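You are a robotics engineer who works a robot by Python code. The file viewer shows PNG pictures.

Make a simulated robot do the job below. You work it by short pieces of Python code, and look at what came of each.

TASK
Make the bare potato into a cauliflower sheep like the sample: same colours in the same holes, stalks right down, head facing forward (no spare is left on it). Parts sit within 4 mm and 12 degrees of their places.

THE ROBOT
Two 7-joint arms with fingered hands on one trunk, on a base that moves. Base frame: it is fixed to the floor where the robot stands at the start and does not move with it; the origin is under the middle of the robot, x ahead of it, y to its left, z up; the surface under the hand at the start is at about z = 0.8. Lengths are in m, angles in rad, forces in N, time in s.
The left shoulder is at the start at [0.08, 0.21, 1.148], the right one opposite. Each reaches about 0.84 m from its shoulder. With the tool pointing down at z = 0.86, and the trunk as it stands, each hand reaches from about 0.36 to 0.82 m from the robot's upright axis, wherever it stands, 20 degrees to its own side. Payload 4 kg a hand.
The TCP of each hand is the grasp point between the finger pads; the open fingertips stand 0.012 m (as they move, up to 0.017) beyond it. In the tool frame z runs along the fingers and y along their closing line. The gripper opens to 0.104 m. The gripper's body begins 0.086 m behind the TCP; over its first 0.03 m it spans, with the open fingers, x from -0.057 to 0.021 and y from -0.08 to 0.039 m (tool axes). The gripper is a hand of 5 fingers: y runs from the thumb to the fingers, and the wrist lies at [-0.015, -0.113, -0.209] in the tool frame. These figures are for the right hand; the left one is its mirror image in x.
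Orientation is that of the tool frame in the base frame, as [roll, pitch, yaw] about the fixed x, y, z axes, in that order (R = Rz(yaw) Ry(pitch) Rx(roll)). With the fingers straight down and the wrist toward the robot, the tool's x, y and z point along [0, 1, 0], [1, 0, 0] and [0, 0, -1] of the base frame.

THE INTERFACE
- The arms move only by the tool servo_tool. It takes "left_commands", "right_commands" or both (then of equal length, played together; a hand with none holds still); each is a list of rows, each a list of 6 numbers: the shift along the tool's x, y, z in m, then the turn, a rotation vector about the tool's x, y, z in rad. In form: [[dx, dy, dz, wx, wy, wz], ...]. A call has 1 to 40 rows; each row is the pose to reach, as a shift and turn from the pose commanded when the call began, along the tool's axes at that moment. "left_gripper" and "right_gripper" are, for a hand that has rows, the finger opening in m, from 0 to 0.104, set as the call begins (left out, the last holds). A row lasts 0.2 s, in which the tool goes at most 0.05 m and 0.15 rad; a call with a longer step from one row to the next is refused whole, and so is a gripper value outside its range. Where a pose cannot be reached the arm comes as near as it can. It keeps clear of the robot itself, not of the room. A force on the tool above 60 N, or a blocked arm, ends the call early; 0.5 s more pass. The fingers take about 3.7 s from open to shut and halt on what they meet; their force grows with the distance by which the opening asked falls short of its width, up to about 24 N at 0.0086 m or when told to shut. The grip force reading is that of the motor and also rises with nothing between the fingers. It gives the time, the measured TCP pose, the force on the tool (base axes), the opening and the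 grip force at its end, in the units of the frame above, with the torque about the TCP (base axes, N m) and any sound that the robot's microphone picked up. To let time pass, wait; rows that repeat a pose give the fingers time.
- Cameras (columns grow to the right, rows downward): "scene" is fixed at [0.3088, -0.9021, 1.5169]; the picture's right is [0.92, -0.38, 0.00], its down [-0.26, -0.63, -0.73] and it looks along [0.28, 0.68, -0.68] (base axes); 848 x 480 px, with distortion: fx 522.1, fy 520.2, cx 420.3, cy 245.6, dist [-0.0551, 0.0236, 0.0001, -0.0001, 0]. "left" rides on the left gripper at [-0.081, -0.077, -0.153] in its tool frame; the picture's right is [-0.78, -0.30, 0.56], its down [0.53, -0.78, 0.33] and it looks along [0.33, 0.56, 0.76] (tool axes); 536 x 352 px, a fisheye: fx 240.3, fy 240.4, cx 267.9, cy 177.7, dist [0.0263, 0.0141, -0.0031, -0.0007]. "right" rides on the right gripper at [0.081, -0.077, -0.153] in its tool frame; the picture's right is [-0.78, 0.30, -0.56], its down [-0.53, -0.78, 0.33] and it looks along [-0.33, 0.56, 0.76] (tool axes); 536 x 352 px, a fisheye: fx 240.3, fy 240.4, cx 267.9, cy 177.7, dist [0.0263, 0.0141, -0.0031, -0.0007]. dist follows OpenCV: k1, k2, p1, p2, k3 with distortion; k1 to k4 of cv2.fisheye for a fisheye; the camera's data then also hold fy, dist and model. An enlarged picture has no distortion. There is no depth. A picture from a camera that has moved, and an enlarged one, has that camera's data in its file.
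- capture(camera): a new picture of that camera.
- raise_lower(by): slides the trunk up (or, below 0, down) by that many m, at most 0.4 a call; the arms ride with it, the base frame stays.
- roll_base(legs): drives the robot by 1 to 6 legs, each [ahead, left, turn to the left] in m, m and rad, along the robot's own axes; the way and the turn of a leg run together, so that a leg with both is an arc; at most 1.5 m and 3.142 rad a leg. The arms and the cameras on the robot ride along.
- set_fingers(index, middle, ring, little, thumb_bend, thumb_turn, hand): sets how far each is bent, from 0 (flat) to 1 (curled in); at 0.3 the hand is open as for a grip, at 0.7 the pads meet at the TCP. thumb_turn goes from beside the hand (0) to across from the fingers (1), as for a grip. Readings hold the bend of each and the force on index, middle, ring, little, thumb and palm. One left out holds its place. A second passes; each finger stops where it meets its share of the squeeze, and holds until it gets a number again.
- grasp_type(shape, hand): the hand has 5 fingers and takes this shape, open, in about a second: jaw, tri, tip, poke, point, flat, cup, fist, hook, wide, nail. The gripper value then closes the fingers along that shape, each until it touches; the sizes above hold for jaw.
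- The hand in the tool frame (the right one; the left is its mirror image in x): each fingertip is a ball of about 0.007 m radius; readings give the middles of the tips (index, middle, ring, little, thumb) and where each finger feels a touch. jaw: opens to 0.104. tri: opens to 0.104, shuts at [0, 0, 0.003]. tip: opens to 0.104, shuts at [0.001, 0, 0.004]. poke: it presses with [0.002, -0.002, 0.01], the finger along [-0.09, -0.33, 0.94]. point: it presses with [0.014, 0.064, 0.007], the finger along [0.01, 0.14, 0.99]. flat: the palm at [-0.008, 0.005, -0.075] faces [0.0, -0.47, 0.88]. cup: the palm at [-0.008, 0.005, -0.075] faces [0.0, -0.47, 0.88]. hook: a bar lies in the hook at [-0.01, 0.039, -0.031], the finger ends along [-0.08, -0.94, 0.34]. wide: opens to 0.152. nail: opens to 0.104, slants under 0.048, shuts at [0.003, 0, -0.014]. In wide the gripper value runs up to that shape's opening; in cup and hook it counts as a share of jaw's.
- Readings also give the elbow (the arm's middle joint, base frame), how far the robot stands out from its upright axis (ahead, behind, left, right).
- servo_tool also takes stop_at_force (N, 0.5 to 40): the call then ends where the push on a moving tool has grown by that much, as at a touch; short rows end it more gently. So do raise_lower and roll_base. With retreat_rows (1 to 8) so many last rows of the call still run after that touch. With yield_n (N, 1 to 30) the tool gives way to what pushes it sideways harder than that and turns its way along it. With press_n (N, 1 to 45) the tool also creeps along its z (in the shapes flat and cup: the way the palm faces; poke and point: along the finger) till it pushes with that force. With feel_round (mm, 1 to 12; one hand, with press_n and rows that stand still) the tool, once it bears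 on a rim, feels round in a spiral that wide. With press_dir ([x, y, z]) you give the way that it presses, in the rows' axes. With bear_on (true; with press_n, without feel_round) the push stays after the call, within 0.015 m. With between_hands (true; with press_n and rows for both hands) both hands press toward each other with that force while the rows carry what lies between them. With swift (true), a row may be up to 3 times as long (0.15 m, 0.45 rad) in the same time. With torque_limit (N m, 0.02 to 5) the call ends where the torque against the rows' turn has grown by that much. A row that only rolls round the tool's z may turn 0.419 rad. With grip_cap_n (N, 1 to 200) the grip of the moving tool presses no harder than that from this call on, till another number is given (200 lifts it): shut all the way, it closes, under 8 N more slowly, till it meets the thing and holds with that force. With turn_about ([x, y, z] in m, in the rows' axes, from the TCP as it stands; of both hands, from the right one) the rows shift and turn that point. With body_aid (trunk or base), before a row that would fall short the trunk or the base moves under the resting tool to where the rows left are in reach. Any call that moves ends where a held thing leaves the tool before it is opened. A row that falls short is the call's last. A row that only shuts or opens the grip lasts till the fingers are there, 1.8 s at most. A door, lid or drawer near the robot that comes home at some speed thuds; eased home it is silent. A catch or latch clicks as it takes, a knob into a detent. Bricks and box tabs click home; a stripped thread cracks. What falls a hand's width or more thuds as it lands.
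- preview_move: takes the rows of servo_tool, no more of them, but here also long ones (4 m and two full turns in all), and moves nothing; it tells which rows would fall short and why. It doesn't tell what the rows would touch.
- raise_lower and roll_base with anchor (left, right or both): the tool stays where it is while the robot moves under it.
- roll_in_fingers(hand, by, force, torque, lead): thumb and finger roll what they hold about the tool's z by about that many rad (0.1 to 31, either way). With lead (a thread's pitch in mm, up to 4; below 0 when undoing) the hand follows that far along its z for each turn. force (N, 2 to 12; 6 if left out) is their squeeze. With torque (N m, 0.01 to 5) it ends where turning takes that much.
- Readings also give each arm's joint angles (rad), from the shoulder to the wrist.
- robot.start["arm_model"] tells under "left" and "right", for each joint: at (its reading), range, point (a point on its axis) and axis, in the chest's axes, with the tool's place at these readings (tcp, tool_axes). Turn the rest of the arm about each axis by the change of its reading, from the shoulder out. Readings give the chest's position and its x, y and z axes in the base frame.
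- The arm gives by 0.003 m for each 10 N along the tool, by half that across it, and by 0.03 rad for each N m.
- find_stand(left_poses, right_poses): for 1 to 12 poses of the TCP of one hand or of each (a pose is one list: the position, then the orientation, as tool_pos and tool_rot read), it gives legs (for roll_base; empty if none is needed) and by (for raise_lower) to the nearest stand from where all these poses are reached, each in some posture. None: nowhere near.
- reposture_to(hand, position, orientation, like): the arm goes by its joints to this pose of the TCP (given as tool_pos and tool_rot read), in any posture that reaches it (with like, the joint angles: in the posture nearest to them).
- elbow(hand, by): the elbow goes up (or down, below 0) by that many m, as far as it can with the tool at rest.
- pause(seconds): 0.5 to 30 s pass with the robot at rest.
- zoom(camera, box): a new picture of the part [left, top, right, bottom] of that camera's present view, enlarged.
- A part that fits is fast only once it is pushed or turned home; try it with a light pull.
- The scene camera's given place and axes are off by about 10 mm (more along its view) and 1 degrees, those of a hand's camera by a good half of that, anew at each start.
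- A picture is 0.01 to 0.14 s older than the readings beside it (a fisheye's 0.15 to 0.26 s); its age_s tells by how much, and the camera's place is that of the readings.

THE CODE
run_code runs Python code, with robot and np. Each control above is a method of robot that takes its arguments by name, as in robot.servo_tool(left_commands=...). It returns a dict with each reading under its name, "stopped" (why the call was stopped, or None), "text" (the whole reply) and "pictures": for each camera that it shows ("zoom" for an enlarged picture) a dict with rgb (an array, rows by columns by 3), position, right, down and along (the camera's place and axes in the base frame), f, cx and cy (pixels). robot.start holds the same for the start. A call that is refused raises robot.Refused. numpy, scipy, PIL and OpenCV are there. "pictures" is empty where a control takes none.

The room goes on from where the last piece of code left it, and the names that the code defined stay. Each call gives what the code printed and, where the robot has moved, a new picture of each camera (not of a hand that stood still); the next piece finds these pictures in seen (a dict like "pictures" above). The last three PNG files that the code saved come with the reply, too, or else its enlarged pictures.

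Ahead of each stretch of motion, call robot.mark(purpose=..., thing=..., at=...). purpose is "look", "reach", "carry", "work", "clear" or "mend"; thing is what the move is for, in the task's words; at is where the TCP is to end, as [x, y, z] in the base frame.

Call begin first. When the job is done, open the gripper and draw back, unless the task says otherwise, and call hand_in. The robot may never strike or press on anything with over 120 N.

Request:
begin()

```text
The code runs in /workdir/runs/start0.
clock: 0.0
left_tool_pos: [0.4679, -0.064, 1.1332]
left_tool_rot: [-3.141, -0.001, 1.57]
left_force: [-1.2, 0.1, 0.0]
left_ft_torque: [0.01, 0.02, -0.02]
left_gripper_width: 0.1037
left_finger_force: 0.0
left_shape: jaw
left_bend: [0.3, 0.3, 0.3, 0.3, 0.3, 0.97]
left_finger forces: [0.1, 0.1, 0.1, 0.0, 0.0, 0.1]
left_fingertips: [[-0.0067, 0.0578, 0.0025], [0.0111, 0.0585, 0.0037], [0.0283, 0.06, -0.0002], [0.0437, 0.0573, -0.0189], [0.0, -0.0596, 0.0019]]
left_joint angles: [-1.035, 1.375, 0.374, 1.456, -0.97, -2.014, 0.075]
left_elbow: [0.2207, -0.0425, 1.0708]
right_tool_pos: [0.388, -0.4591, 1.0517]
right_tool_rot: [-3.141, -0.001, 1.571]
right_force: [0.0, 0.2, 0.0]
right_ft_torque: [0.0, -0.02, -0.01]
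right_gripper_width: 0.1036
right_finger_force: 0.2
right_shape: jaw
right_bend: [0.3, 0.3, 0.3, 0.3, 0.3, 0.97]
right_finger forces: [0.0, 0.0, 0.1, 0.0, 0.1, 0.1]
right_fingertips: [[0.0064, 0.058, 0.0028], [-0.0107, 0.0594, 0.0042], [-0.028, 0.0593, -0.0006], [-0.0431, 0.0575, -0.0181], [0.0002, -0.0587, 0.0019]]
right_joint angles: [1.297, 1.086, -0.436, 1.787, 1.068, -2.014, -0.115]
right_elbow: [0.1422, -0.4605, 0.9936]
trunk travel left (down, up): [-0.523, 0.317]
robot x, y, heading: [-0.0008, -0.003, -0.003]
stands out: [0.544, 0.27, 0.296, 0.531]
chest position: [0.0034, -0.0025, 1.1484]
chest axes: [[1.0, 0.0, -0.0021], [0.0, 1.0, 0.0021], [0.0021, -0.0021, 1.0]]
at 0 s; pictures: scene, right, left
```

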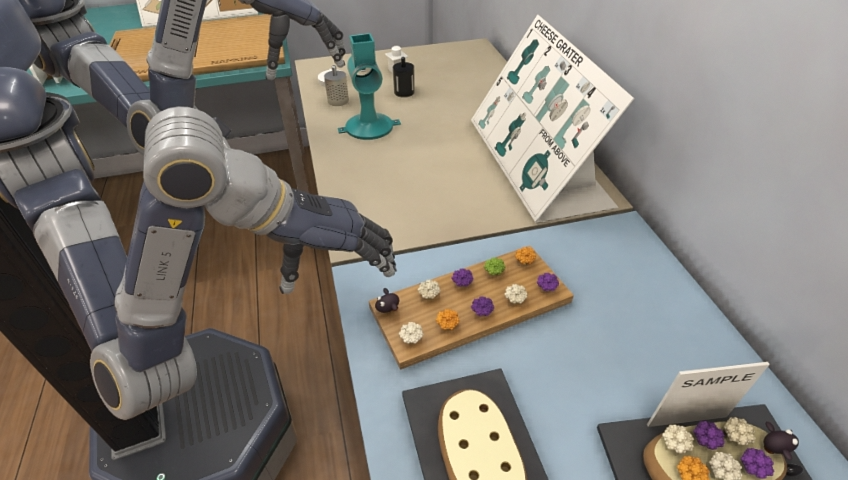

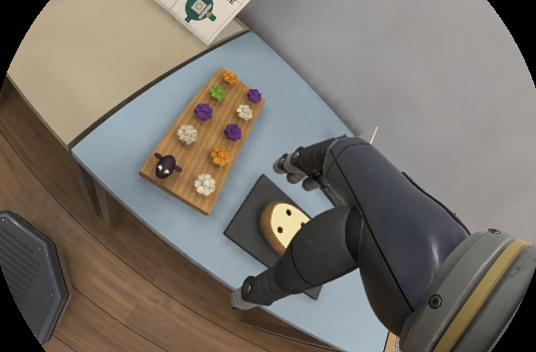

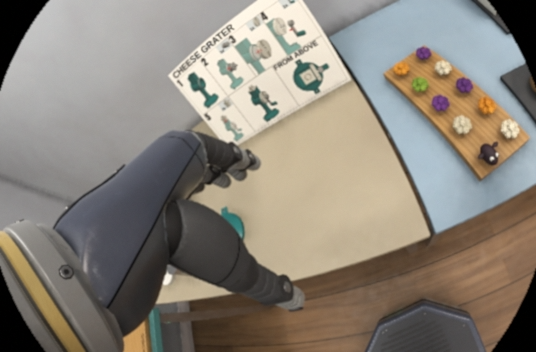

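```python
print(robot.start.keys())
for k,v in robot.start['pictures'].items():
    print(k,{a:b for a,b in v.items() if a!='rgb'})
print(robot.start['arm_model'])
z1=robot.zoom(camera='scene',box=[620,370,830,480])
z2=robot.zoom(camera='scene',box=[390,360,570,480])
z3=robot.zoom(camera='scene',box=[360,230,590,370])
print(z1['text'])
print({a:b for a,b in z1['pictures']['zoom'].items() if a!='rgb'}, z1['pictures']['zoom']['rgb'].shape)
```

```text
dict_keys(['stopped', 'text', 'clock', 'left_tool_pos', 'left_tool_rot', 'left_force', 'left_ft_torque', 'left_gripper_width', 'left_finger_force', 'left_shape', 'left_bend', 'left_finger forces', 'left_fingertips', 'left_joint angles', 'left_elbow', 'right_tool_pos', 'right_tool_rot', 'right_force', 'right_ft_torque', 'right_gripper_width', 'right_finger_force', 'right_shape', 'right_bend', 'right_finger forces', 'right_fingertips', 'right_joint angles', 'right_elbow', 'trunk travel left (down, up)', 'robot x, y, heading', 'stands out', 'chest position', 'chest axes', 'pictures', 'arm_model'])
scene {'position': array([ 0.3088, -0.9021,  1.5169]), 'right': array([ 0.9244, -0.3815,  0.    ]), 'down': array([-0.2606, -0.6314, -0.7304]), 'along': array([ 0.2786,  0.6751, -0.683 ]), 'f': 522.1, 'cx': 420.3, 'cy': 245.6, 'fy': 520.2, 'dist': array([-0.0551,  0.0236,  0.0001, -0.0001,  0.    ]), 'model': 'radial', 'age_s': 0.078}
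right {'position': array([ 0.3128, -0.3775,  1.2053]), 'right': array([ 0.2971, -0.7765,  0.5556]), 'down': array([-0.7773, -0.5346, -0.3317]), 'along': array([ 0.5546, -0.3332, -0.7625]), 'f': 240.3, 'cx': 267.9, 'cy': 177.7, 'fy': 240.4, 'dist': array([ 0.0263,  0.0141, -0.0031, -0.0007]), 'model': 'fisheye', 'age_s': 0.231}
left {'position': array([ 0.3908, -0.1459,  1.286 ]), 'right': array([-0.2979, -0.7759, -0.5562]), 'down': array([-0.7774,  0.5353, -0.3303]), 'along': array([ 0.554 ,  0.334 , -0.7625]), 'f': 240.3, 'cx': 267.9, 'cy': 177.7, 'fy': 240.4, 'dist': array([ 0.0263,  0.0141, -0.0031, -0.0007]), 'model': 'fisheye', 'age_s': 0.219}
{'left': {'at': [-1.03446, 1.37532, 0.3735, 1.45508, -0.9704, -2.01359, 0.0747], 'range': [[-1.8675, 1.8675], [-1.15192, 2.16421], [-2.56563, 2.56563], [0.03491, 2.56563], [-2.86234, 2.86234], [-2.00713, 2.00713], [-3.00197, 3.00197]], 'point': [[0.0775, 0.2125, 0.0698], [0.0776, 0.2124, -0.0002], [0.1228, 0.1365, -0.0174], [0.2201, -0.0414, -0.0759], [0.2551, -0.0307, 0.0151], [0.3488, -0.044, 0.1958], [0.3911, -0.0441, 0.14]], 'axis': [[-0.0021, 0.0021, 1.0], [-0.8596, -0.511, -0.0007], [-0.5017, 0.8436, 0.1914], [-0.7649, -0.5359, 0.3574], [-0.4594, 0.0648, -0.8859], [-0.0595, -0.9973, -0.0421], [-0.604, 0.0024, 0.797]], 'slides': [False, False, False, False, False, False, False], 'tcp': [0.4629, -0.0596, -0.0131], 'tool_axes': [[0.0, 1.0, -0.003], [1.0, 0.0, 0.0027], [0.0027, -0.003, -1.0]]}, 'right': {'at': [1.29695, 1.08507, -0.43703, 1.78792, 1.06797, -2.01359, -0.11432], 'range': [[-1.8675, 1.8675], [-1.15192, 2.16421], [-2.56563, 2.56563], [0.03491, 2.56563], [-2.86234, 2.86234], [-2.00713, 2.00713], [-3.00197, 3.00197]], 'point': [[0.0775, -0.2075, 0.0707], [0.0776, -0.2076, 0.0007], [0.0993, -0.2843, -0.0411], [0.1393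, -0.4575, -0.1547], [0.1762, -0.4493, -0.0642], [0.2692, -0.4697, 0.1161], [0.3115, -0.4699, 0.0603]], 'axis': [[0.0021, -0.0021, -1.0], [-0.9627, -0.2705, -0.0014], [0.2402, -0.8523, -0.4646], [-0.8195, -0.4346, 0.3736], [0.4563, -0.1005, 0.8841], [-0.0912, -0.9937, -0.0659], [0.6042, -0.0026, -0.7968]], 'slides': [False, False, False, False, False, False, False], 'tcp': [0.3834, -0.4554, -0.0928], 'tool_axes': [[0.0002, 1.0, -0.0031], [1.0, -0.0002, 0.0031], [0.0031, -0.0031, -1.0]]}}
3.84 times; it has an f, cx and cy of its own
{'position': array([ 0.3088, -0.9021,  1.5169]), 'right': array([ 0.9244, -0.3815,  0.    ]), 'down': array([-0.2606, -0.6314, -0.7304]), 'along': array([ 0.2786,  0.6751, -0.683 ]), 'f': 2006.9, 'cx': -775.9, 'cy': -467.9, 'age_s': 0.078} (482, 848, 3)
at 0 s; pictures: 002_zoom.png, 003_zoom.png, 004_zoom.png
```

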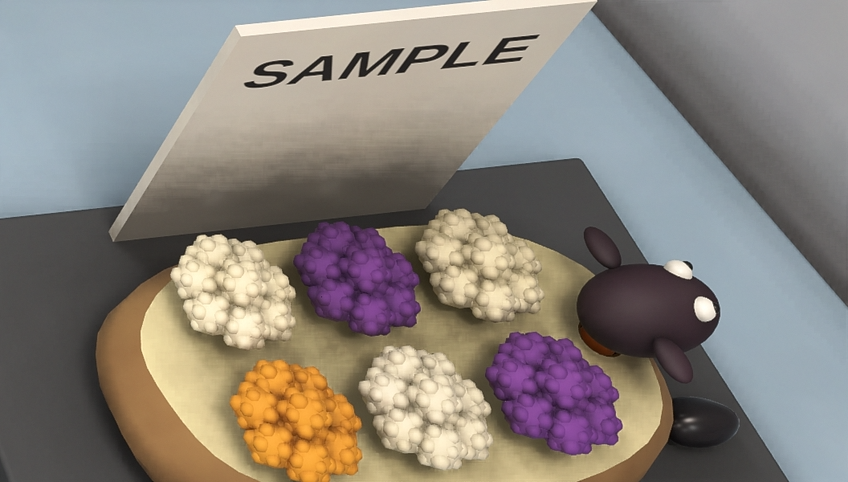

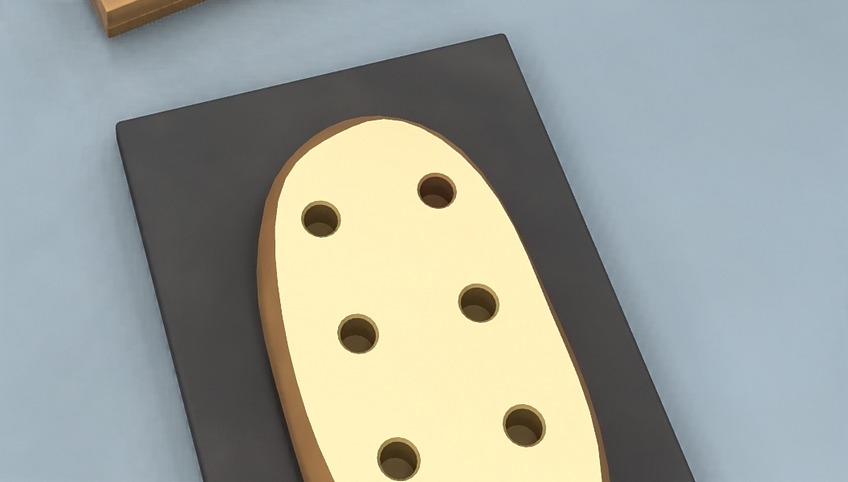

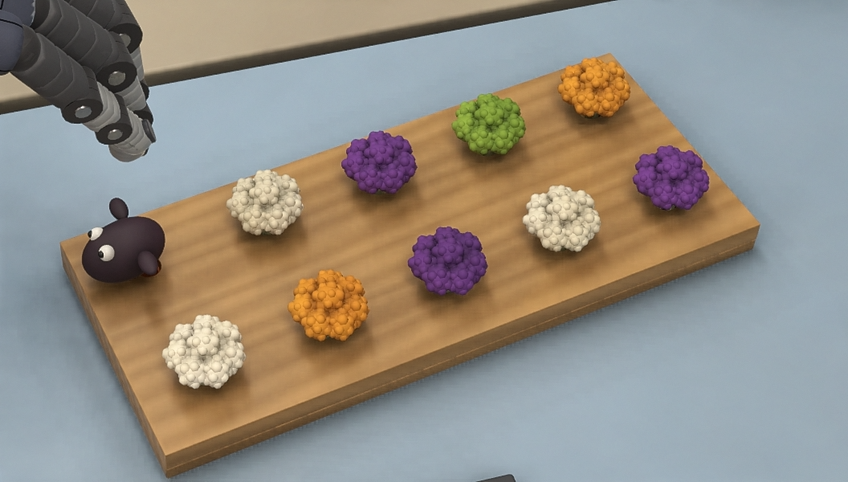

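```python
z4=robot.zoom(camera='right',box=[210,160,340,300])
z5=robot.zoom(camera='right',box=[130,60,280,220])
z6=robot.zoom(camera='left',box=[380,40,536,185])
for z in (z4,z5,z6): print(z['text'],{a:b for a,b in z['pictures']['zoom'].items() if a!='rgb'})
```

```text
3.45 times; it has an f, cx and cy of its own {'position': array([ 0.3128, -0.3775,  1.2053]), 'right': array([ 0.2971, -0.7765,  0.5556]), 'down': array([-0.7773, -0.5346, -0.3317]), 'along': array([ 0.5546, -0.3332, -0.7625]), 'f': 829.8, 'cx': 239.1, 'cy': 62.9, 'age_s': 0.231}
2.82 times; it has an f, cx and cy of its own {'position': array([ 0.3128, -0.3775,  1.2053]), 'right': array([ 0.2971, -0.7765,  0.5556]), 'down': array([-0.7773, -0.5346, -0.3317]), 'along': array([ 0.5546, -0.3332, -0.7625]), 'f': 677.0, 'cx': 484.9, 'cy': 401.9, 'age_s': 0.231}
1.02 times; it has an f, cx and cy of its own {'position': array([ 0.3908, -0.1459,  1.286 ]), 'right': array([-0.2979, -0.7759, -0.5562]), 'down': array([-0.7774,  0.5353, -0.3303]), 'along': array([ 0.554 ,  0.334 , -0.7625]), 'f': 244.3, 'cx': 12.1, 'cy': 523.6, 'age_s': 0.219}
at 0 s; pictures: 005_zoom.png, 006_zoom.png, 007_zoom.png
```

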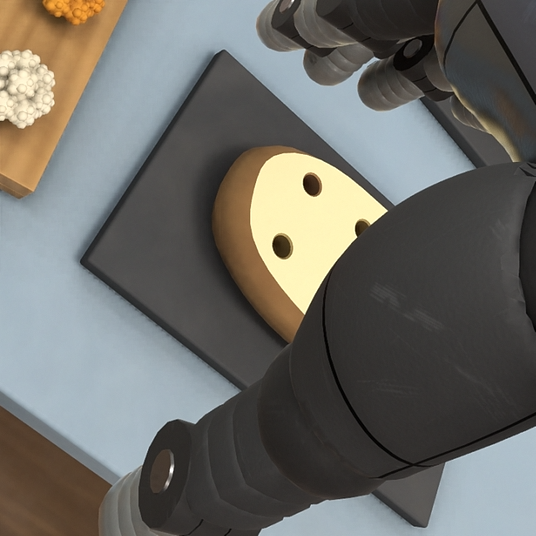

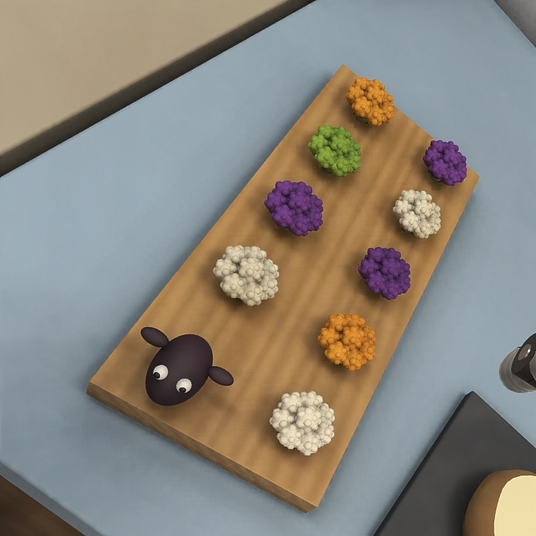

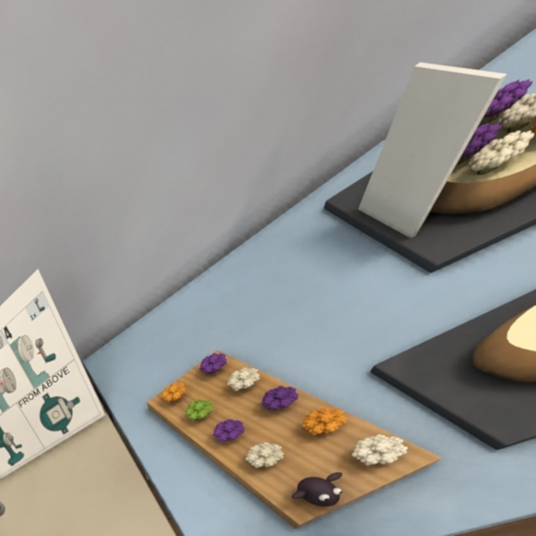

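```python
import cv2
from PIL import Image, ImageDraw
from scipy.spatial.transform import Rotation as Rot
from scipy.optimize import least_squares
np.set_printoptions(precision=4,suppress=True,linewidth=160)
def ray(c,u,v):
    fy=c.get('fy',c['f'])
    K=np.array([[c['f'],0,c['cx']],[0,fy,c['cy']],[0,0,1.]])
    p=np.array([[[u,v]]],float)
    m=c.get('model')
    if m=='fisheye': x,y=cv2.fisheye.undistortPoints(p,K,np.array(c['dist'],float))[0,0]
    elif m=='radial': x,y=cv2.undistortPoints(p,K,np.array(c['dist'],float))[0,0]
    else: x,y=(u-c['cx'])/c['f'],(v-c['cy'])/fy
    d=x*np.array(c['right'])+y*np.array(c['down'])+np.array(c['along'])
    return np.array(c['position']),d/np.linalg.norm(d)
def onz(c,u,v,z):
    o,d=ray(c,u,v); return o+d*(z-o[2])/d[2]
def proj(c,P):
    d=np.array(P)-c['position']
    x,y,z=d@c['right'],d@c['down'],d@c['along']
    fy=c.get('fy',c['f']); m=c.get('model')
    K=np.array([[c['f'],0,c['cx']],[0,fy,c['cy']],[0,0,1.]])
    if m=='fisheye':
        return cv2.fisheye.distortPoints(np.array([[[x/z,y/z]]]),K,np.array(c['dist'],float))[0,0]
    if m=='radial':
        return cv2.projectPoints(np.array([[x,y,z]]),np.zeros(3),np.zeros(3),K,np.array(c['dist'],float))[0][0,0]
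    return np.array([c['cx']+c['f']*x/z,c['cy']+fy*y/z])
def tri(obs):
    A=np.zeros((3,3));b=np.zeros(3);rs=[]
    for c,u,v in obs:
        o,d=ray(c,u,v);M=np.eye(3)-np.outer(d,d);A+=M;b+=M@o;rs.append((o,M))
    P=np.linalg.solve(A,b)
    return P,[float(np.linalg.norm(M@(P-o))) for o,M in rs]
Z=lambda z:z['pictures']['zoom']
S0=robot.start['pictures']
sc={'W1':(204,352),'O1':(329,305),'P1':(448,261),'W2':(562,218),'P2':(671,178),'W3':(266,203),'P3':(379,163),'G':(489,125),'O2':(594,88),'eyeL':(106,253),'eyeR':(95,234),'earL':(148,263),'earR':(119,209),'c1':(165,456),'c2':(759,225),'c3':(611,54),'c4':(61,242)}
rc={'W1':(303,422),'O1':(347,341),'P1':(385,273),'W2':(417,214),'P2':(445,162),'W3':(246,275),'P3':(294,208),'G':(335,151),'O2':(370,102),'eyeL':(184,386),'eyeR':(160,373),'earL':(221,376),'earR':(154,337),'c1':(316,506),'c2':(479,176),'c3':(343,65),'c4':(88,383)}
for k in sc:
    print(k,*tri([(Z(z3),*sc[k]),(Z(z5),*rc[k])]))
for a,b in [((321,218),(282,246)),((436,190),(312,184)),((117,124),(81,261)),((505,34),(222,50))]:
    print(*tri([(Z(z2),*a),(Z(z4),*b)]))
z7=robot.zoom(camera='scene',box=[365,275,455,355])
z8=robot.zoom(camera='right',box=[145,140,225,205])
z9=robot.zoom(camera='scene',box=[740,415,830,480])
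```

```text
W1 [ 0.4861 -0.4305  0.8556] [0.0017813660007520516, 0.001781366000752202]
O1 [ 0.5492 -0.4292  0.8564] [0.0032950325061045483, 0.003295032506104538]
P1 [ 0.612  -0.4285  0.8572] [0.00464358548886352, 0.004643585488863673]
W2 [ 0.6752 -0.4271  0.8578] [0.005972110603078367, 0.005972110603078332]
P2 [ 0.7386 -0.4258  0.8581] [0.006639173820542922, 0.006639173820542804]
W3 [ 0.5464 -0.3606  0.8591] [0.00314561415975689, 0.0031456141597568086]
P3 [ 0.6086 -0.3596  0.8601] [0.004351145998456827, 0.0043511459984567095]
G [ 0.6718 -0.3585  0.8602] [0.005606560820154942, 0.005606560820154907]
O2 [ 0.7347 -0.3574  0.8606] [0.006880879568638394, 0.006880879568638161]
eyeL [ 0.4611 -0.3691  0.871 ] [0.0011189120053414806, 0.0011189120053413282]
eyeR [ 0.46   -0.3568  0.8722] [0.0010308775426868299, 0.001030877542686922]
earL [ 0.4777 -0.3807  0.8684] [0.0014903350650776945, 0.0014903350650778747]
earR [ 0.4762 -0.3444  0.87  ] [0.0014351429730957448, 0.0014351429730957033]
c1 [ 0.4542 -0.4634  0.8358] [0.0012252716386403472, 0.0012252716386403372]
c2 [ 0.7727 -0.458   0.8413] [0.006902269487289062, 0.006902269487289183]
c3 [ 0.7669 -0.3256  0.8453] [0.007418999431771554, 0.007418999431771543]
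c4 [ 0.449  -0.3313  0.8437] [0.001363270521997679, 0.0013632705219978388]
[ 0.4864 -0.5876  0.8604] [0.0030424175440637003, 0.0030424175440638985]
[ 0.5278 -0.5941  0.8612] [0.0035145673981058817, 0.00351456739810587]
[ 0.4417 -0.5038  0.8225] [0.002542494665172921, 0.0025424946651731012]
[ 0.5946 -0.5292  0.8268] [0.004913740572882084, 0.004913740572882177]
at 0 s; pictures: 008_zoom.png, 009_zoom.png, 010_zoom.png
```

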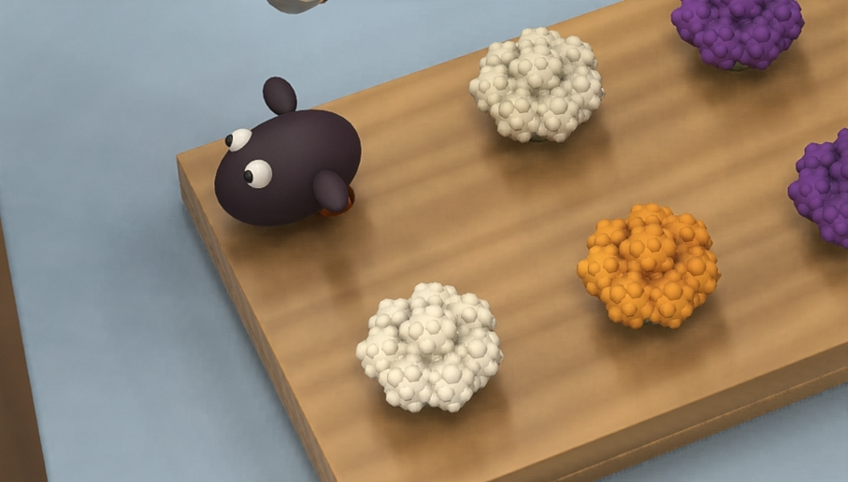

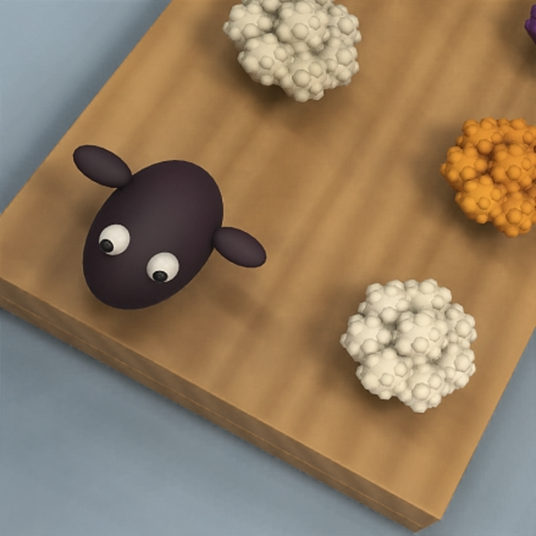

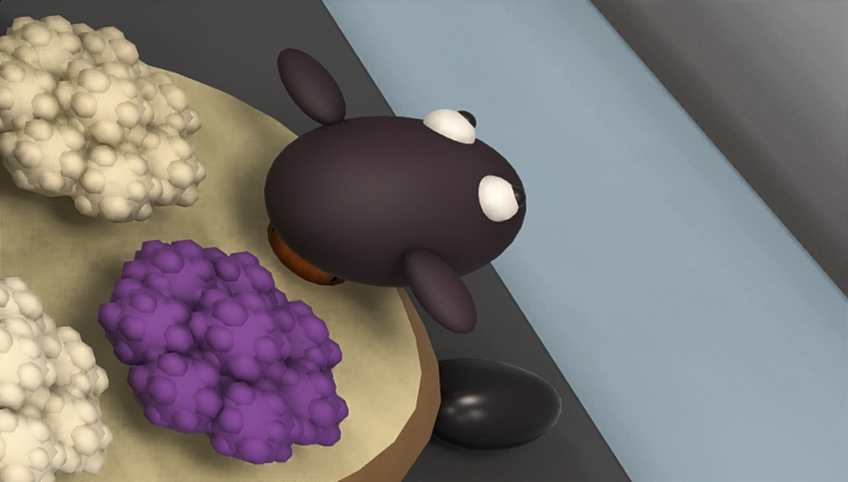

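```python
VIEWS={}
def Rm(rpy): return Rot.from_euler('xyz',rpy).as_matrix()
def Rphi(phi_deg): return Rm([np.pi,0,np.pi/2+np.radians(phi_deg)])
def zoom_at(cam,P,half=30,base=None):
    c=base if base is not None else robot.capture(camera=cam)['pictures'][cam]
    u,v=proj(c,P); H,W=c['rgb'].shape[:2]
    l,t=int(np.clip(u-half,0,W-2*half)),int(np.clip(v-half,0,H-2*half))
    return Z(robot.zoom(camera=cam,box=[l,t,l+2*half,t+2*half]))
def sheet(ims,name,cols=3,labels=None):
    ims=[i['rgb'] if isinstance(i,dict) else i for i in ims]
    h=max(i.shape[0] for i in ims);w=max(i.shape[1] for i in ims)
    cols=min(cols,len(ims));rows=-(-len(ims)//cols)
    S=np.zeros((rows*h,cols*w,3),np.uint8)
    for k,i in enumerate(ims):
        S[k//cols*h:k//cols*h+i.shape[0],k%cols*w:k%cols*w+i.shape[1]]=i
        if labels: cv2.putText(S,str(labels[k]),(k%cols*w+5,k//cols*h+22),0,0.7,(255,0,0),2)
    Image.fromarray(S).save(name)
PT={k:tri([(Z(z3),*sc[k]),(Z(z5),*rc[k])])[0] for k in sc}
PT={k:onz(Z(z5),*rc[k],PT[k][2]) for k in sc}
PT['hR1']=onz(Z(z4),282,246,0.86);PT['hL1']=onz(Z(z4),312,184,0.86);PT['s1']=onz(Z(z4),81,261,0.823);PT['s2']=onz(Z(z4),222,50,0.823)
c0=robot.capture(camera='right')
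print(c0['text'])
b=c0['pictures']['right']
print({a:v for a,v in b.items() if a!='rgb'})
V0={k:zoom_at('right',PT[k],30,b) for k in ['eyeL','W1','O1','P1','W2','W3','P3','G','hR1','s1','s2','P2']}
VIEWS[0]=dict(z=V0,full=b,pos=np.array(robot.start['right_tool_pos']),R=Rm(robot.start['right_tool_rot']))
sheet(list(V0.values())[:6],'a.png',labels=list(V0)[:6]);sheet(list(V0.values())[6:],'b.png',labels=list(V0)[6:])
print([ (k,v['f']) for k,v in V0.items()])
cur=dict(p=np.array(robot.start['right_tool_pos']),R=Rm(robot.start['right_tool_rot']))
def row(p,R): return list(cur['R'].T@(np.array(p)-cur['p']))+list(Rot.from_matrix(cur['R'].T@R).as_rotvec())
for phi in (-54,):
    print(robot.preview_move(right_commands=[row(p,Rphi(phi)) for p in ([0.55,-0.43,0.96],[0.55,-0.43,0.855],[0.55,-0.43,0.92],[0.486,-0.588,0.92],[0.486,-0.588,0.87],[0.675,-0.43,0.92],[0.675,-0.43,0.855],[0.52,-0.68,0.92],[0.486,-0.43,0.92],[0.546,-0.36,0.92])])['text'])
```

```text
taken
{'position': array([ 0.3128, -0.3775,  1.2053]), 'right': array([ 0.2971, -0.7765,  0.5556]), 'down': array([-0.7773, -0.5346, -0.3317]), 'along': array([ 0.5546, -0.3332, -0.7625]), 'f': 240.3, 'cx': 267.9, 'cy': 177.7, 'fy': 240.4, 'dist': array([ 0.0263,  0.0141, -0.0031, -0.0007]), 'model': 'fisheye', 'age_s': 0.231}
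[('eyeL', 1775.4), ('W1', 1980.3), ('O1', 1999.5), ('P1', 1999.5), ('W2', 1942.9), ('W3', 1813.0), ('P3', 1842.1), ('G', 1778.5), ('hR1', 1999.5), ('s1', 1946.6), ('s2', 1999.5), ('P2', 1875.7)]
every row is in reach
right fingertips at the last pose, as now bent (base frame): [[0.584, -0.403, 0.918], [0.57, -0.414, 0.917], [0.557, -0.424, 0.921], [0.543, -0.431, 0.94], [0.51, -0.312, 0.919]]
at 0 s; pictures: scene, a.png, b.png
```

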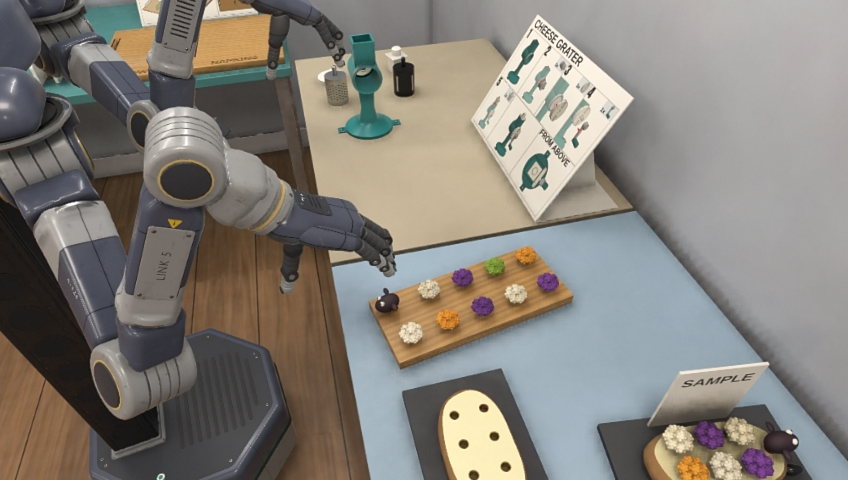

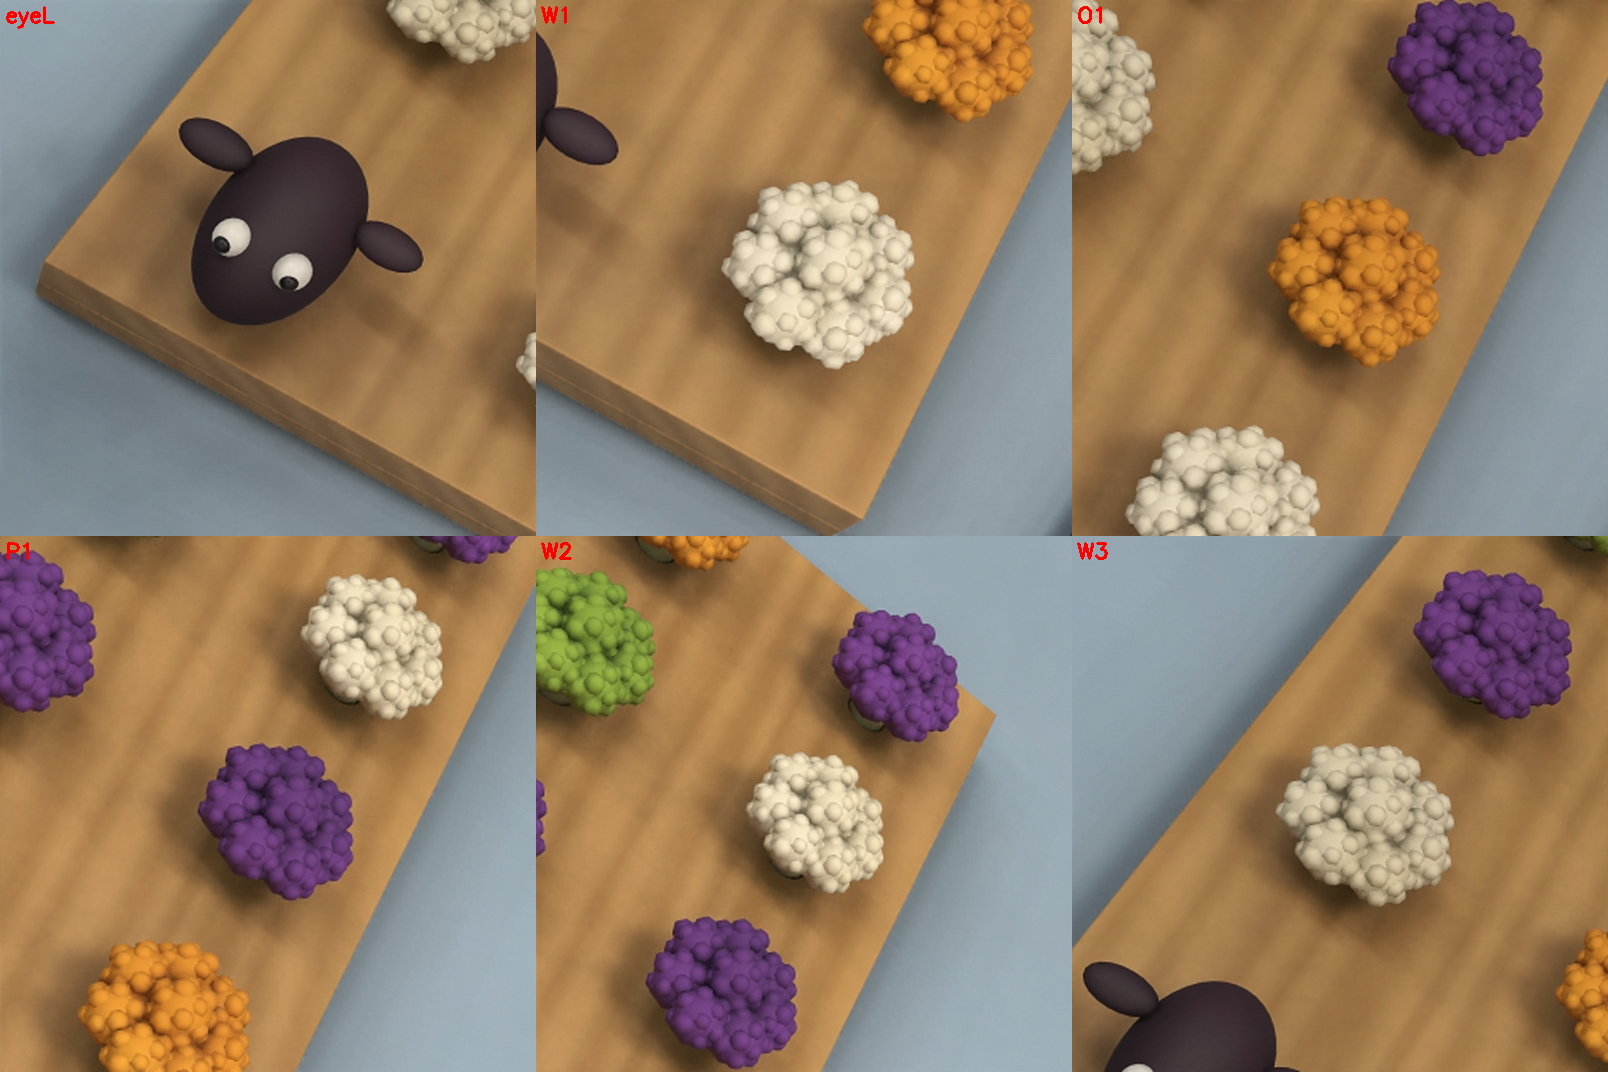

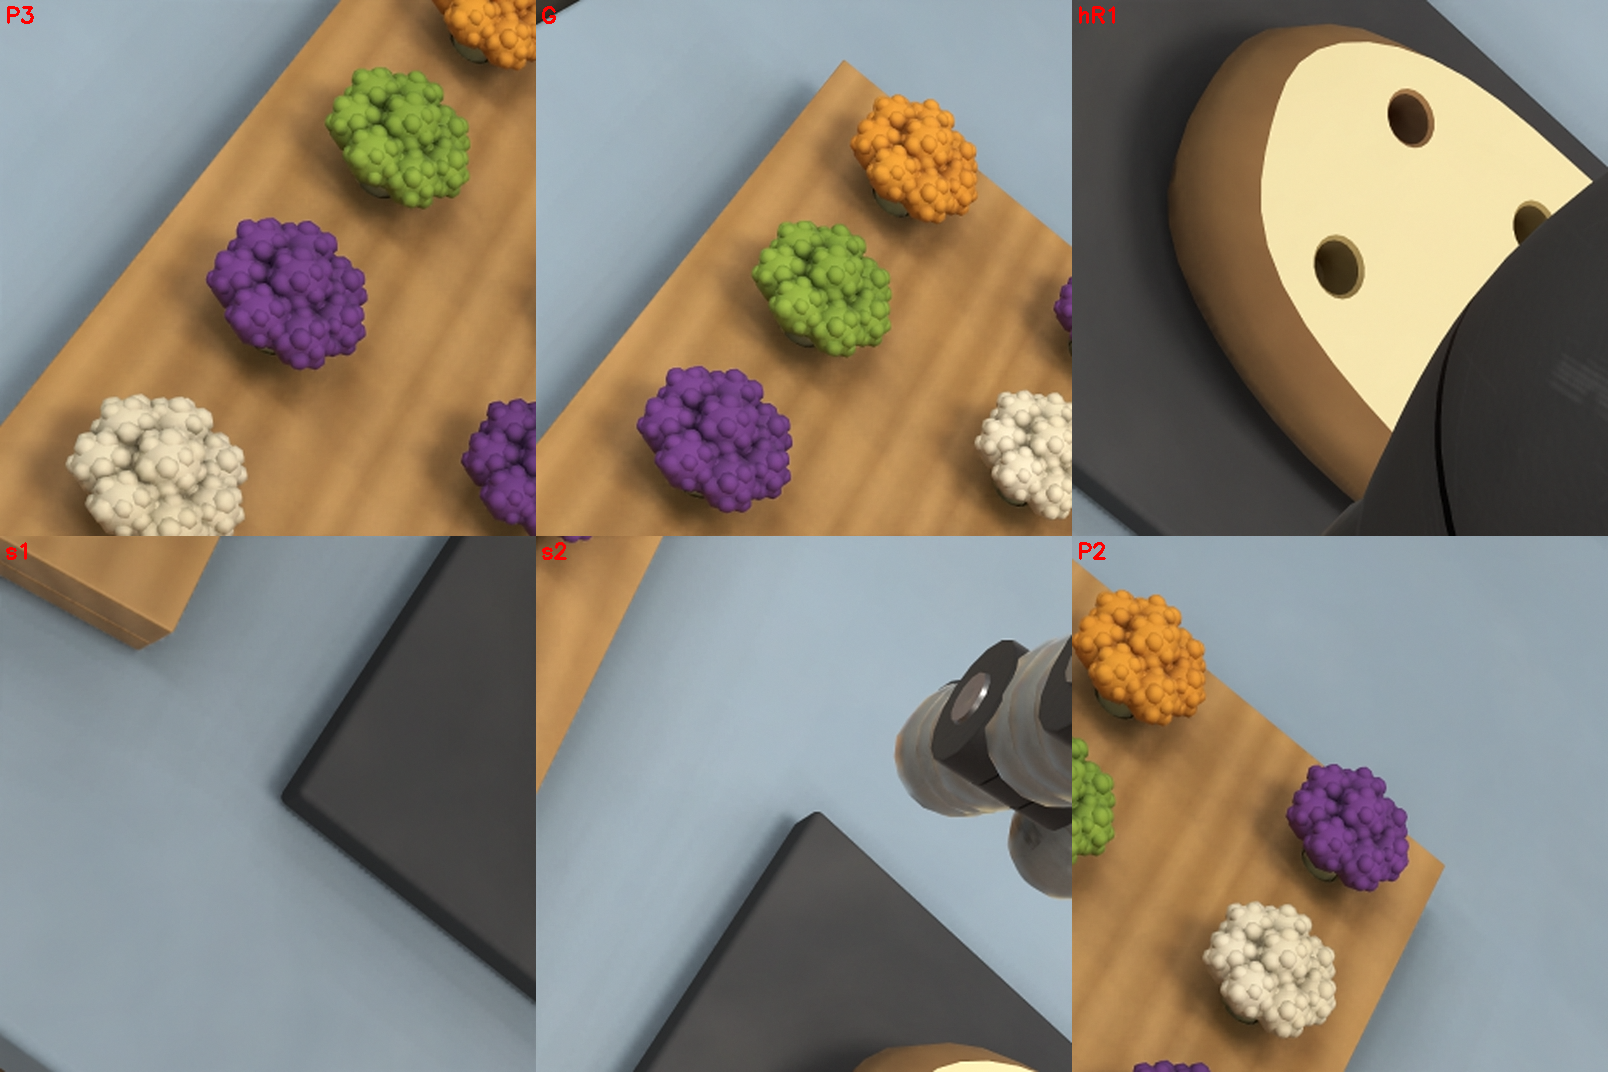

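```python
from scipy.spatial.transform import Slerp
LOG=[]
def show(r,keys=('right_tool_pos','right_tool_rot','right_force','right_ft_torque','right_gripper_width','right_finger_force','right_finger forces','right_fingertips','right_bend')):
    print('stopped:',r['stopped'],'t',r.get('clock'))
    for k in keys: print('  ',k,np.array(r[k]).tolist() if k in r else None)
def path_rows(wps,R1=None,v=0.03,w=0.12,blend=0.02,rspan=(0,1),minrows=2):
    pts=[cur['p']]+[np.array(p,float) for p in wps]
    R1=cur['R'] if R1 is None else R1
    # polyline with rounded corners
    D=[pts[0]]
    for i in range(1,len(pts)-1):
        a,b_,c=pts[i-1],pts[i],pts[i+1]
        la,lc=np.linalg.norm(a-b_),np.linalg.norm(c-b_)
        A=b_+(a-b_)/la*min(blend,la*0.5);C=b_+(c-b_)/lc*min(blend*2,lc*0.5)
        for t in np.linspace(0,1,12): D.append((1-t)**2*A+2*t*(1-t)*b_+t*t*C)
    D.append(pts[-1]);D=np.array(D)
    s=np.r_[0,np.cumsum(np.linalg.norm(np.diff(D,axis=0),axis=1)+1e-9)]
    rv=Rot.from_matrix(cur['R'].T@R1).as_rotvec()
    n=int(min(40,max(minrows,np.ceil(1.3*s[-1]/v),np.ceil(1.3*np.linalg.norm(rv)/w/(rspan[1]-rspan[0])))))
    rows=[]
    for k in range(1,n+1):
        t=k/n;u=0.4*t+0.6*(3*t*t-2*t**3)
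        p=np.array([np.interp(u*s[-1],s,D[:,j]) for j in range(3)])
        ur=np.clip((u-rspan[0])/(rspan[1]-rspan[0]),0,1)
        rows.append([float(x) for x in list(cur['R'].T@(p-cur['p']))+list(rv*ur)])
    return rows,pts[-1],R1
def go(wps,R1=None,grip=None,v=0.03,w=0.12,blend=0.02,hold=0,rspan=(0,1),minrows=2,**kw):
    global last
    rows,p1,R1=path_rows(wps,R1,v,w,blend,rspan,minrows)
    rows+= [rows[-1]]*hold
    if grip is not None: kw['right_gripper']=grip
    r=robot.servo_tool(right_commands=rows,**kw)
    if r['stopped'] or 'press_n' in kw or 'yield_n' in kw:
        cur['p']=np.array(r['right_tool_pos']);cur['R']=Rm(r['right_tool_rot'])
    else: cur['p']=p1;cur['R']=R1
    last=r;LOG.append(r);return r
robot.mark(purpose='reach',thing='orange floret',at=[0.549,-0.43,0.855])
r=robot.grasp_type(shape='tri',hand='right');print(r['text'])
r=go([[0.475,-0.445,1.0]],Rphi(-54),grip=0.052)
print(r['text'])
```

```text
clock: 0.9
left_tool_pos: [0.468, -0.0643, 1.1329]
left_tool_rot: [-3.141, -0.001, 1.57]
left_force: [0.9, -0.7, -0.2]
left_ft_torque: [-0.02, 0.01, 0.0]
left_gripper_width: 0.1037
left_finger_force: 0.1
left_shape: jaw
left_bend: [0.3, 0.3, 0.3, 0.3, 0.3, 0.97]
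left_finger forces: [0.1, 0.0, 0.0, 0.1, 0.0, 0.0]
left_fingertips: [[-0.0067, 0.0578, 0.0025], [0.0111, 0.0585, 0.0037], [0.0283, 0.06, -0.0002], [0.0437, 0.0573, -0.0189], [0.0, -0.0596, 0.0019]]
left_joint angles: [-1.035, 1.375, 0.374, 1.452, -0.97, -2.014, 0.075]
left_elbow: [0.2207, -0.0425, 1.0708]
right_tool_pos: [0.3876, -0.4594, 1.0517]
right_tool_rot: [-3.141, -0.001, 1.571]
right_force: [-0.5, 0.1, 0.0]
right_ft_torque: [0.01, 0.01, -0.01]
right_gripper_width: 0.1022
right_finger_force: 0.0
right_shape: tri
right_bend: [0.31, 0.3, 0.92, 0.92, 0.3, 0.97]
right_finger forces: [0.0, 0.0, 0.0, 0.1, 0.0, 0.1]
right_fingertips: [[0.0078, 0.0578, 0.0034], [-0.0082, 0.0586, 0.0037], [-0.0249, -0.0078, -0.0502], [-0.0363, -0.0101, -0.0548], [0.0002, -0.0587, 0.0019]]
right_joint angles: [1.297, 1.086, -0.436, 1.787, 1.068, -2.014, -0.115]
right_elbow: [0.1422, -0.4605, 0.9936]
trunk travel left (down, up): [-0.523, 0.317]
robot x, y, heading: [-0.0008, -0.003, -0.003]
stands out: [0.544, 0.27, 0.296, 0.531]
chest position: [0.0033, -0.0025, 1.1484]
chest axes: [[1.0, 0.0, -0.002], [0.0, 1.0, 0.0021], [0.002, -0.0021, 1.0]]
clock: 4.2
left_tool_pos: [0.4677, -0.0638, 1.1333]
left_tool_rot: [-3.141, -0.001, 1.57]
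left_force: [-0.1, 0.1, -0.1]
left_ft_torque: [0.01, 0.0, -0.01]
left_gripper_width: 0.1037
left_finger_force: 0.1
left_shape: jaw
left_bend: [0.3, 0.3, 0.3, 0.3, 0.3, 0.97]
left_finger forces: [0.0, 0.1, 0.1, 0.0, 0.0, 0.0]
left_fingertips: [[-0.0067, 0.0578, 0.0025], [0.0111, 0.0585, 0.0037], [0.0283, 0.06, -0.0002], [0.0437, 0.0573, -0.0189], [0.0, -0.0596, 0.0019]]
left_joint angles: [-1.035, 1.374, 0.374, 1.457, -0.97, -2.014, 0.075]
left_elbow: [0.2207, -0.0425, 1.0708]
right_tool_pos: [0.4742, -0.444, 1.0009]
right_tool_rot: [3.141, 0.005, 0.628]
right_force: [0.5, 0.5, -0.1]
right_ft_torque: [0.0, 0.02, -0.01]
right_gripper_width: 0.0517
right_finger_force: 0.1
right_shape: tri
right_bend: [0.5, 0.5, 0.95, 0.96, 0.5, 1.0]
right_finger forces: [0.0, 0.0, 0.0, 0.1, 0.0, 0.0]
right_fingertips: [[0.0081, 0.0329, 0.0035], [-0.0092, 0.0331, 0.0032], [-0.0249, -0.0069, -0.0548], [-0.0354, -0.0082, -0.0616], [-0.0008, -0.0342, 0.0015]]
right_joint angles: [1.152, 1.216, -0.984, 1.756, 0.586, -1.927, 1.012]
right_elbow: [0.1773, -0.4683, 1.0369]
right joints allow a turn about the tool's z of: [0.873, -2.793]
trunk travel left (down, up): [-0.523, 0.317]
robot x, y, heading: [-0.0008, -0.003, -0.003]
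stands out: [0.543, 0.27, 0.296, 0.545]
chest position: [0.0028, -0.0023, 1.1497]
chest axes: [[1.0, 0.0, -0.0023], [0.0, 1.0, 0.002], [0.0023, -0.002, 1.0]]
at 4 s; pictures: scene, right
```

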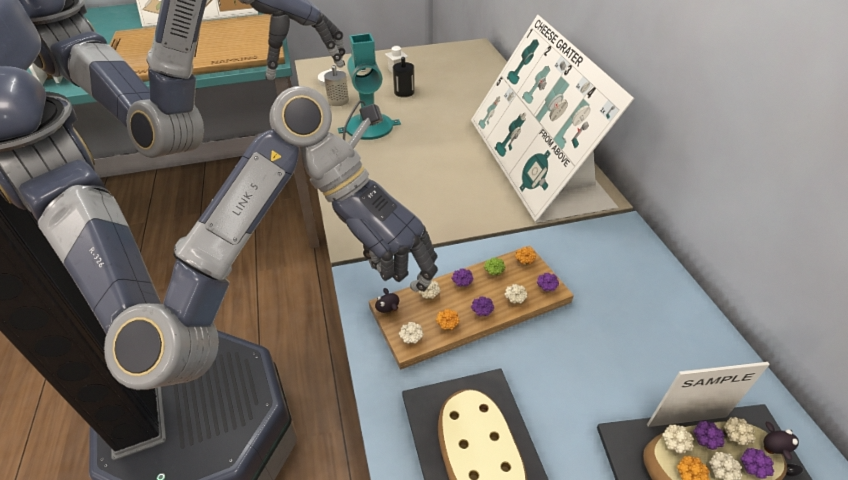

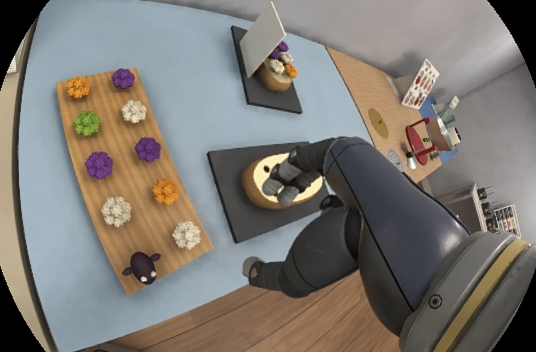

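```python
b=seen['right'];print({a:v for a,v in b.items() if a!='rgb'})
def camtool(c,r):
    R=Rm(r['right_tool_rot']);return R.T@(c['position']-np.array(r['right_tool_pos'])),R.T@np.c_[c['right'],c['down'],c['along']]
print(camtool(b,last));print(camtool(VIEWS[0]['full'],robot.start))
V1={k:zoom_at('right',PT[k],32,b) for k in ['eyeL','W1','O1','P1','W2','W3','P3','O2','hR1','s1','s2','P2']}
VIEWS[1]=dict(z=V1,full=b,pos=np.array(last['right_tool_pos']),R=Rm(last['right_tool_rot']))
sheet(list(V1.values())[:6],'a.png',labels=list(V1)[:6]);sheet(list(V1.values())[6:],'b.png',labels=list(V1)[6:])
za=Z(robot.zoom(camera='right',box=[240,30,310,100]));zb=Z(robot.zoom(camera='right',box=[235,125,355,245]))
sheet([za,zb],'c.png')
```

```text
{'position': array([ 0.4957, -0.3329,  1.1538]), 'right': array([-0.4516, -0.6939,  0.5609]), 'down': array([-0.8907,  0.3131, -0.3298]), 'along': array([ 0.0532, -0.6485, -0.7593]), 'f': 240.3, 'cx': 267.9, 'cy': 177.7, 'fy': 240.4, 'dist': array([ 0.0263,  0.0141, -0.0031, -0.0007]), 'model': 'fisheye', 'age_s': 0.237}
(array([ 0.0819, -0.0772, -0.1534]), array([[-0.7759, -0.5351, -0.3342],
       [ 0.2965, -0.7769,  0.5556],
       [-0.5569,  0.332 ,  0.7613]]))
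(array([ 0.0818, -0.0753, -0.1535]), array([[-0.776 , -0.5348, -0.3341],
       [ 0.2966, -0.7772,  0.555 ],
       [-0.5566,  0.3316,  0.7618]]))
at 4 s; pictures: a.png, b.png, c.png
```

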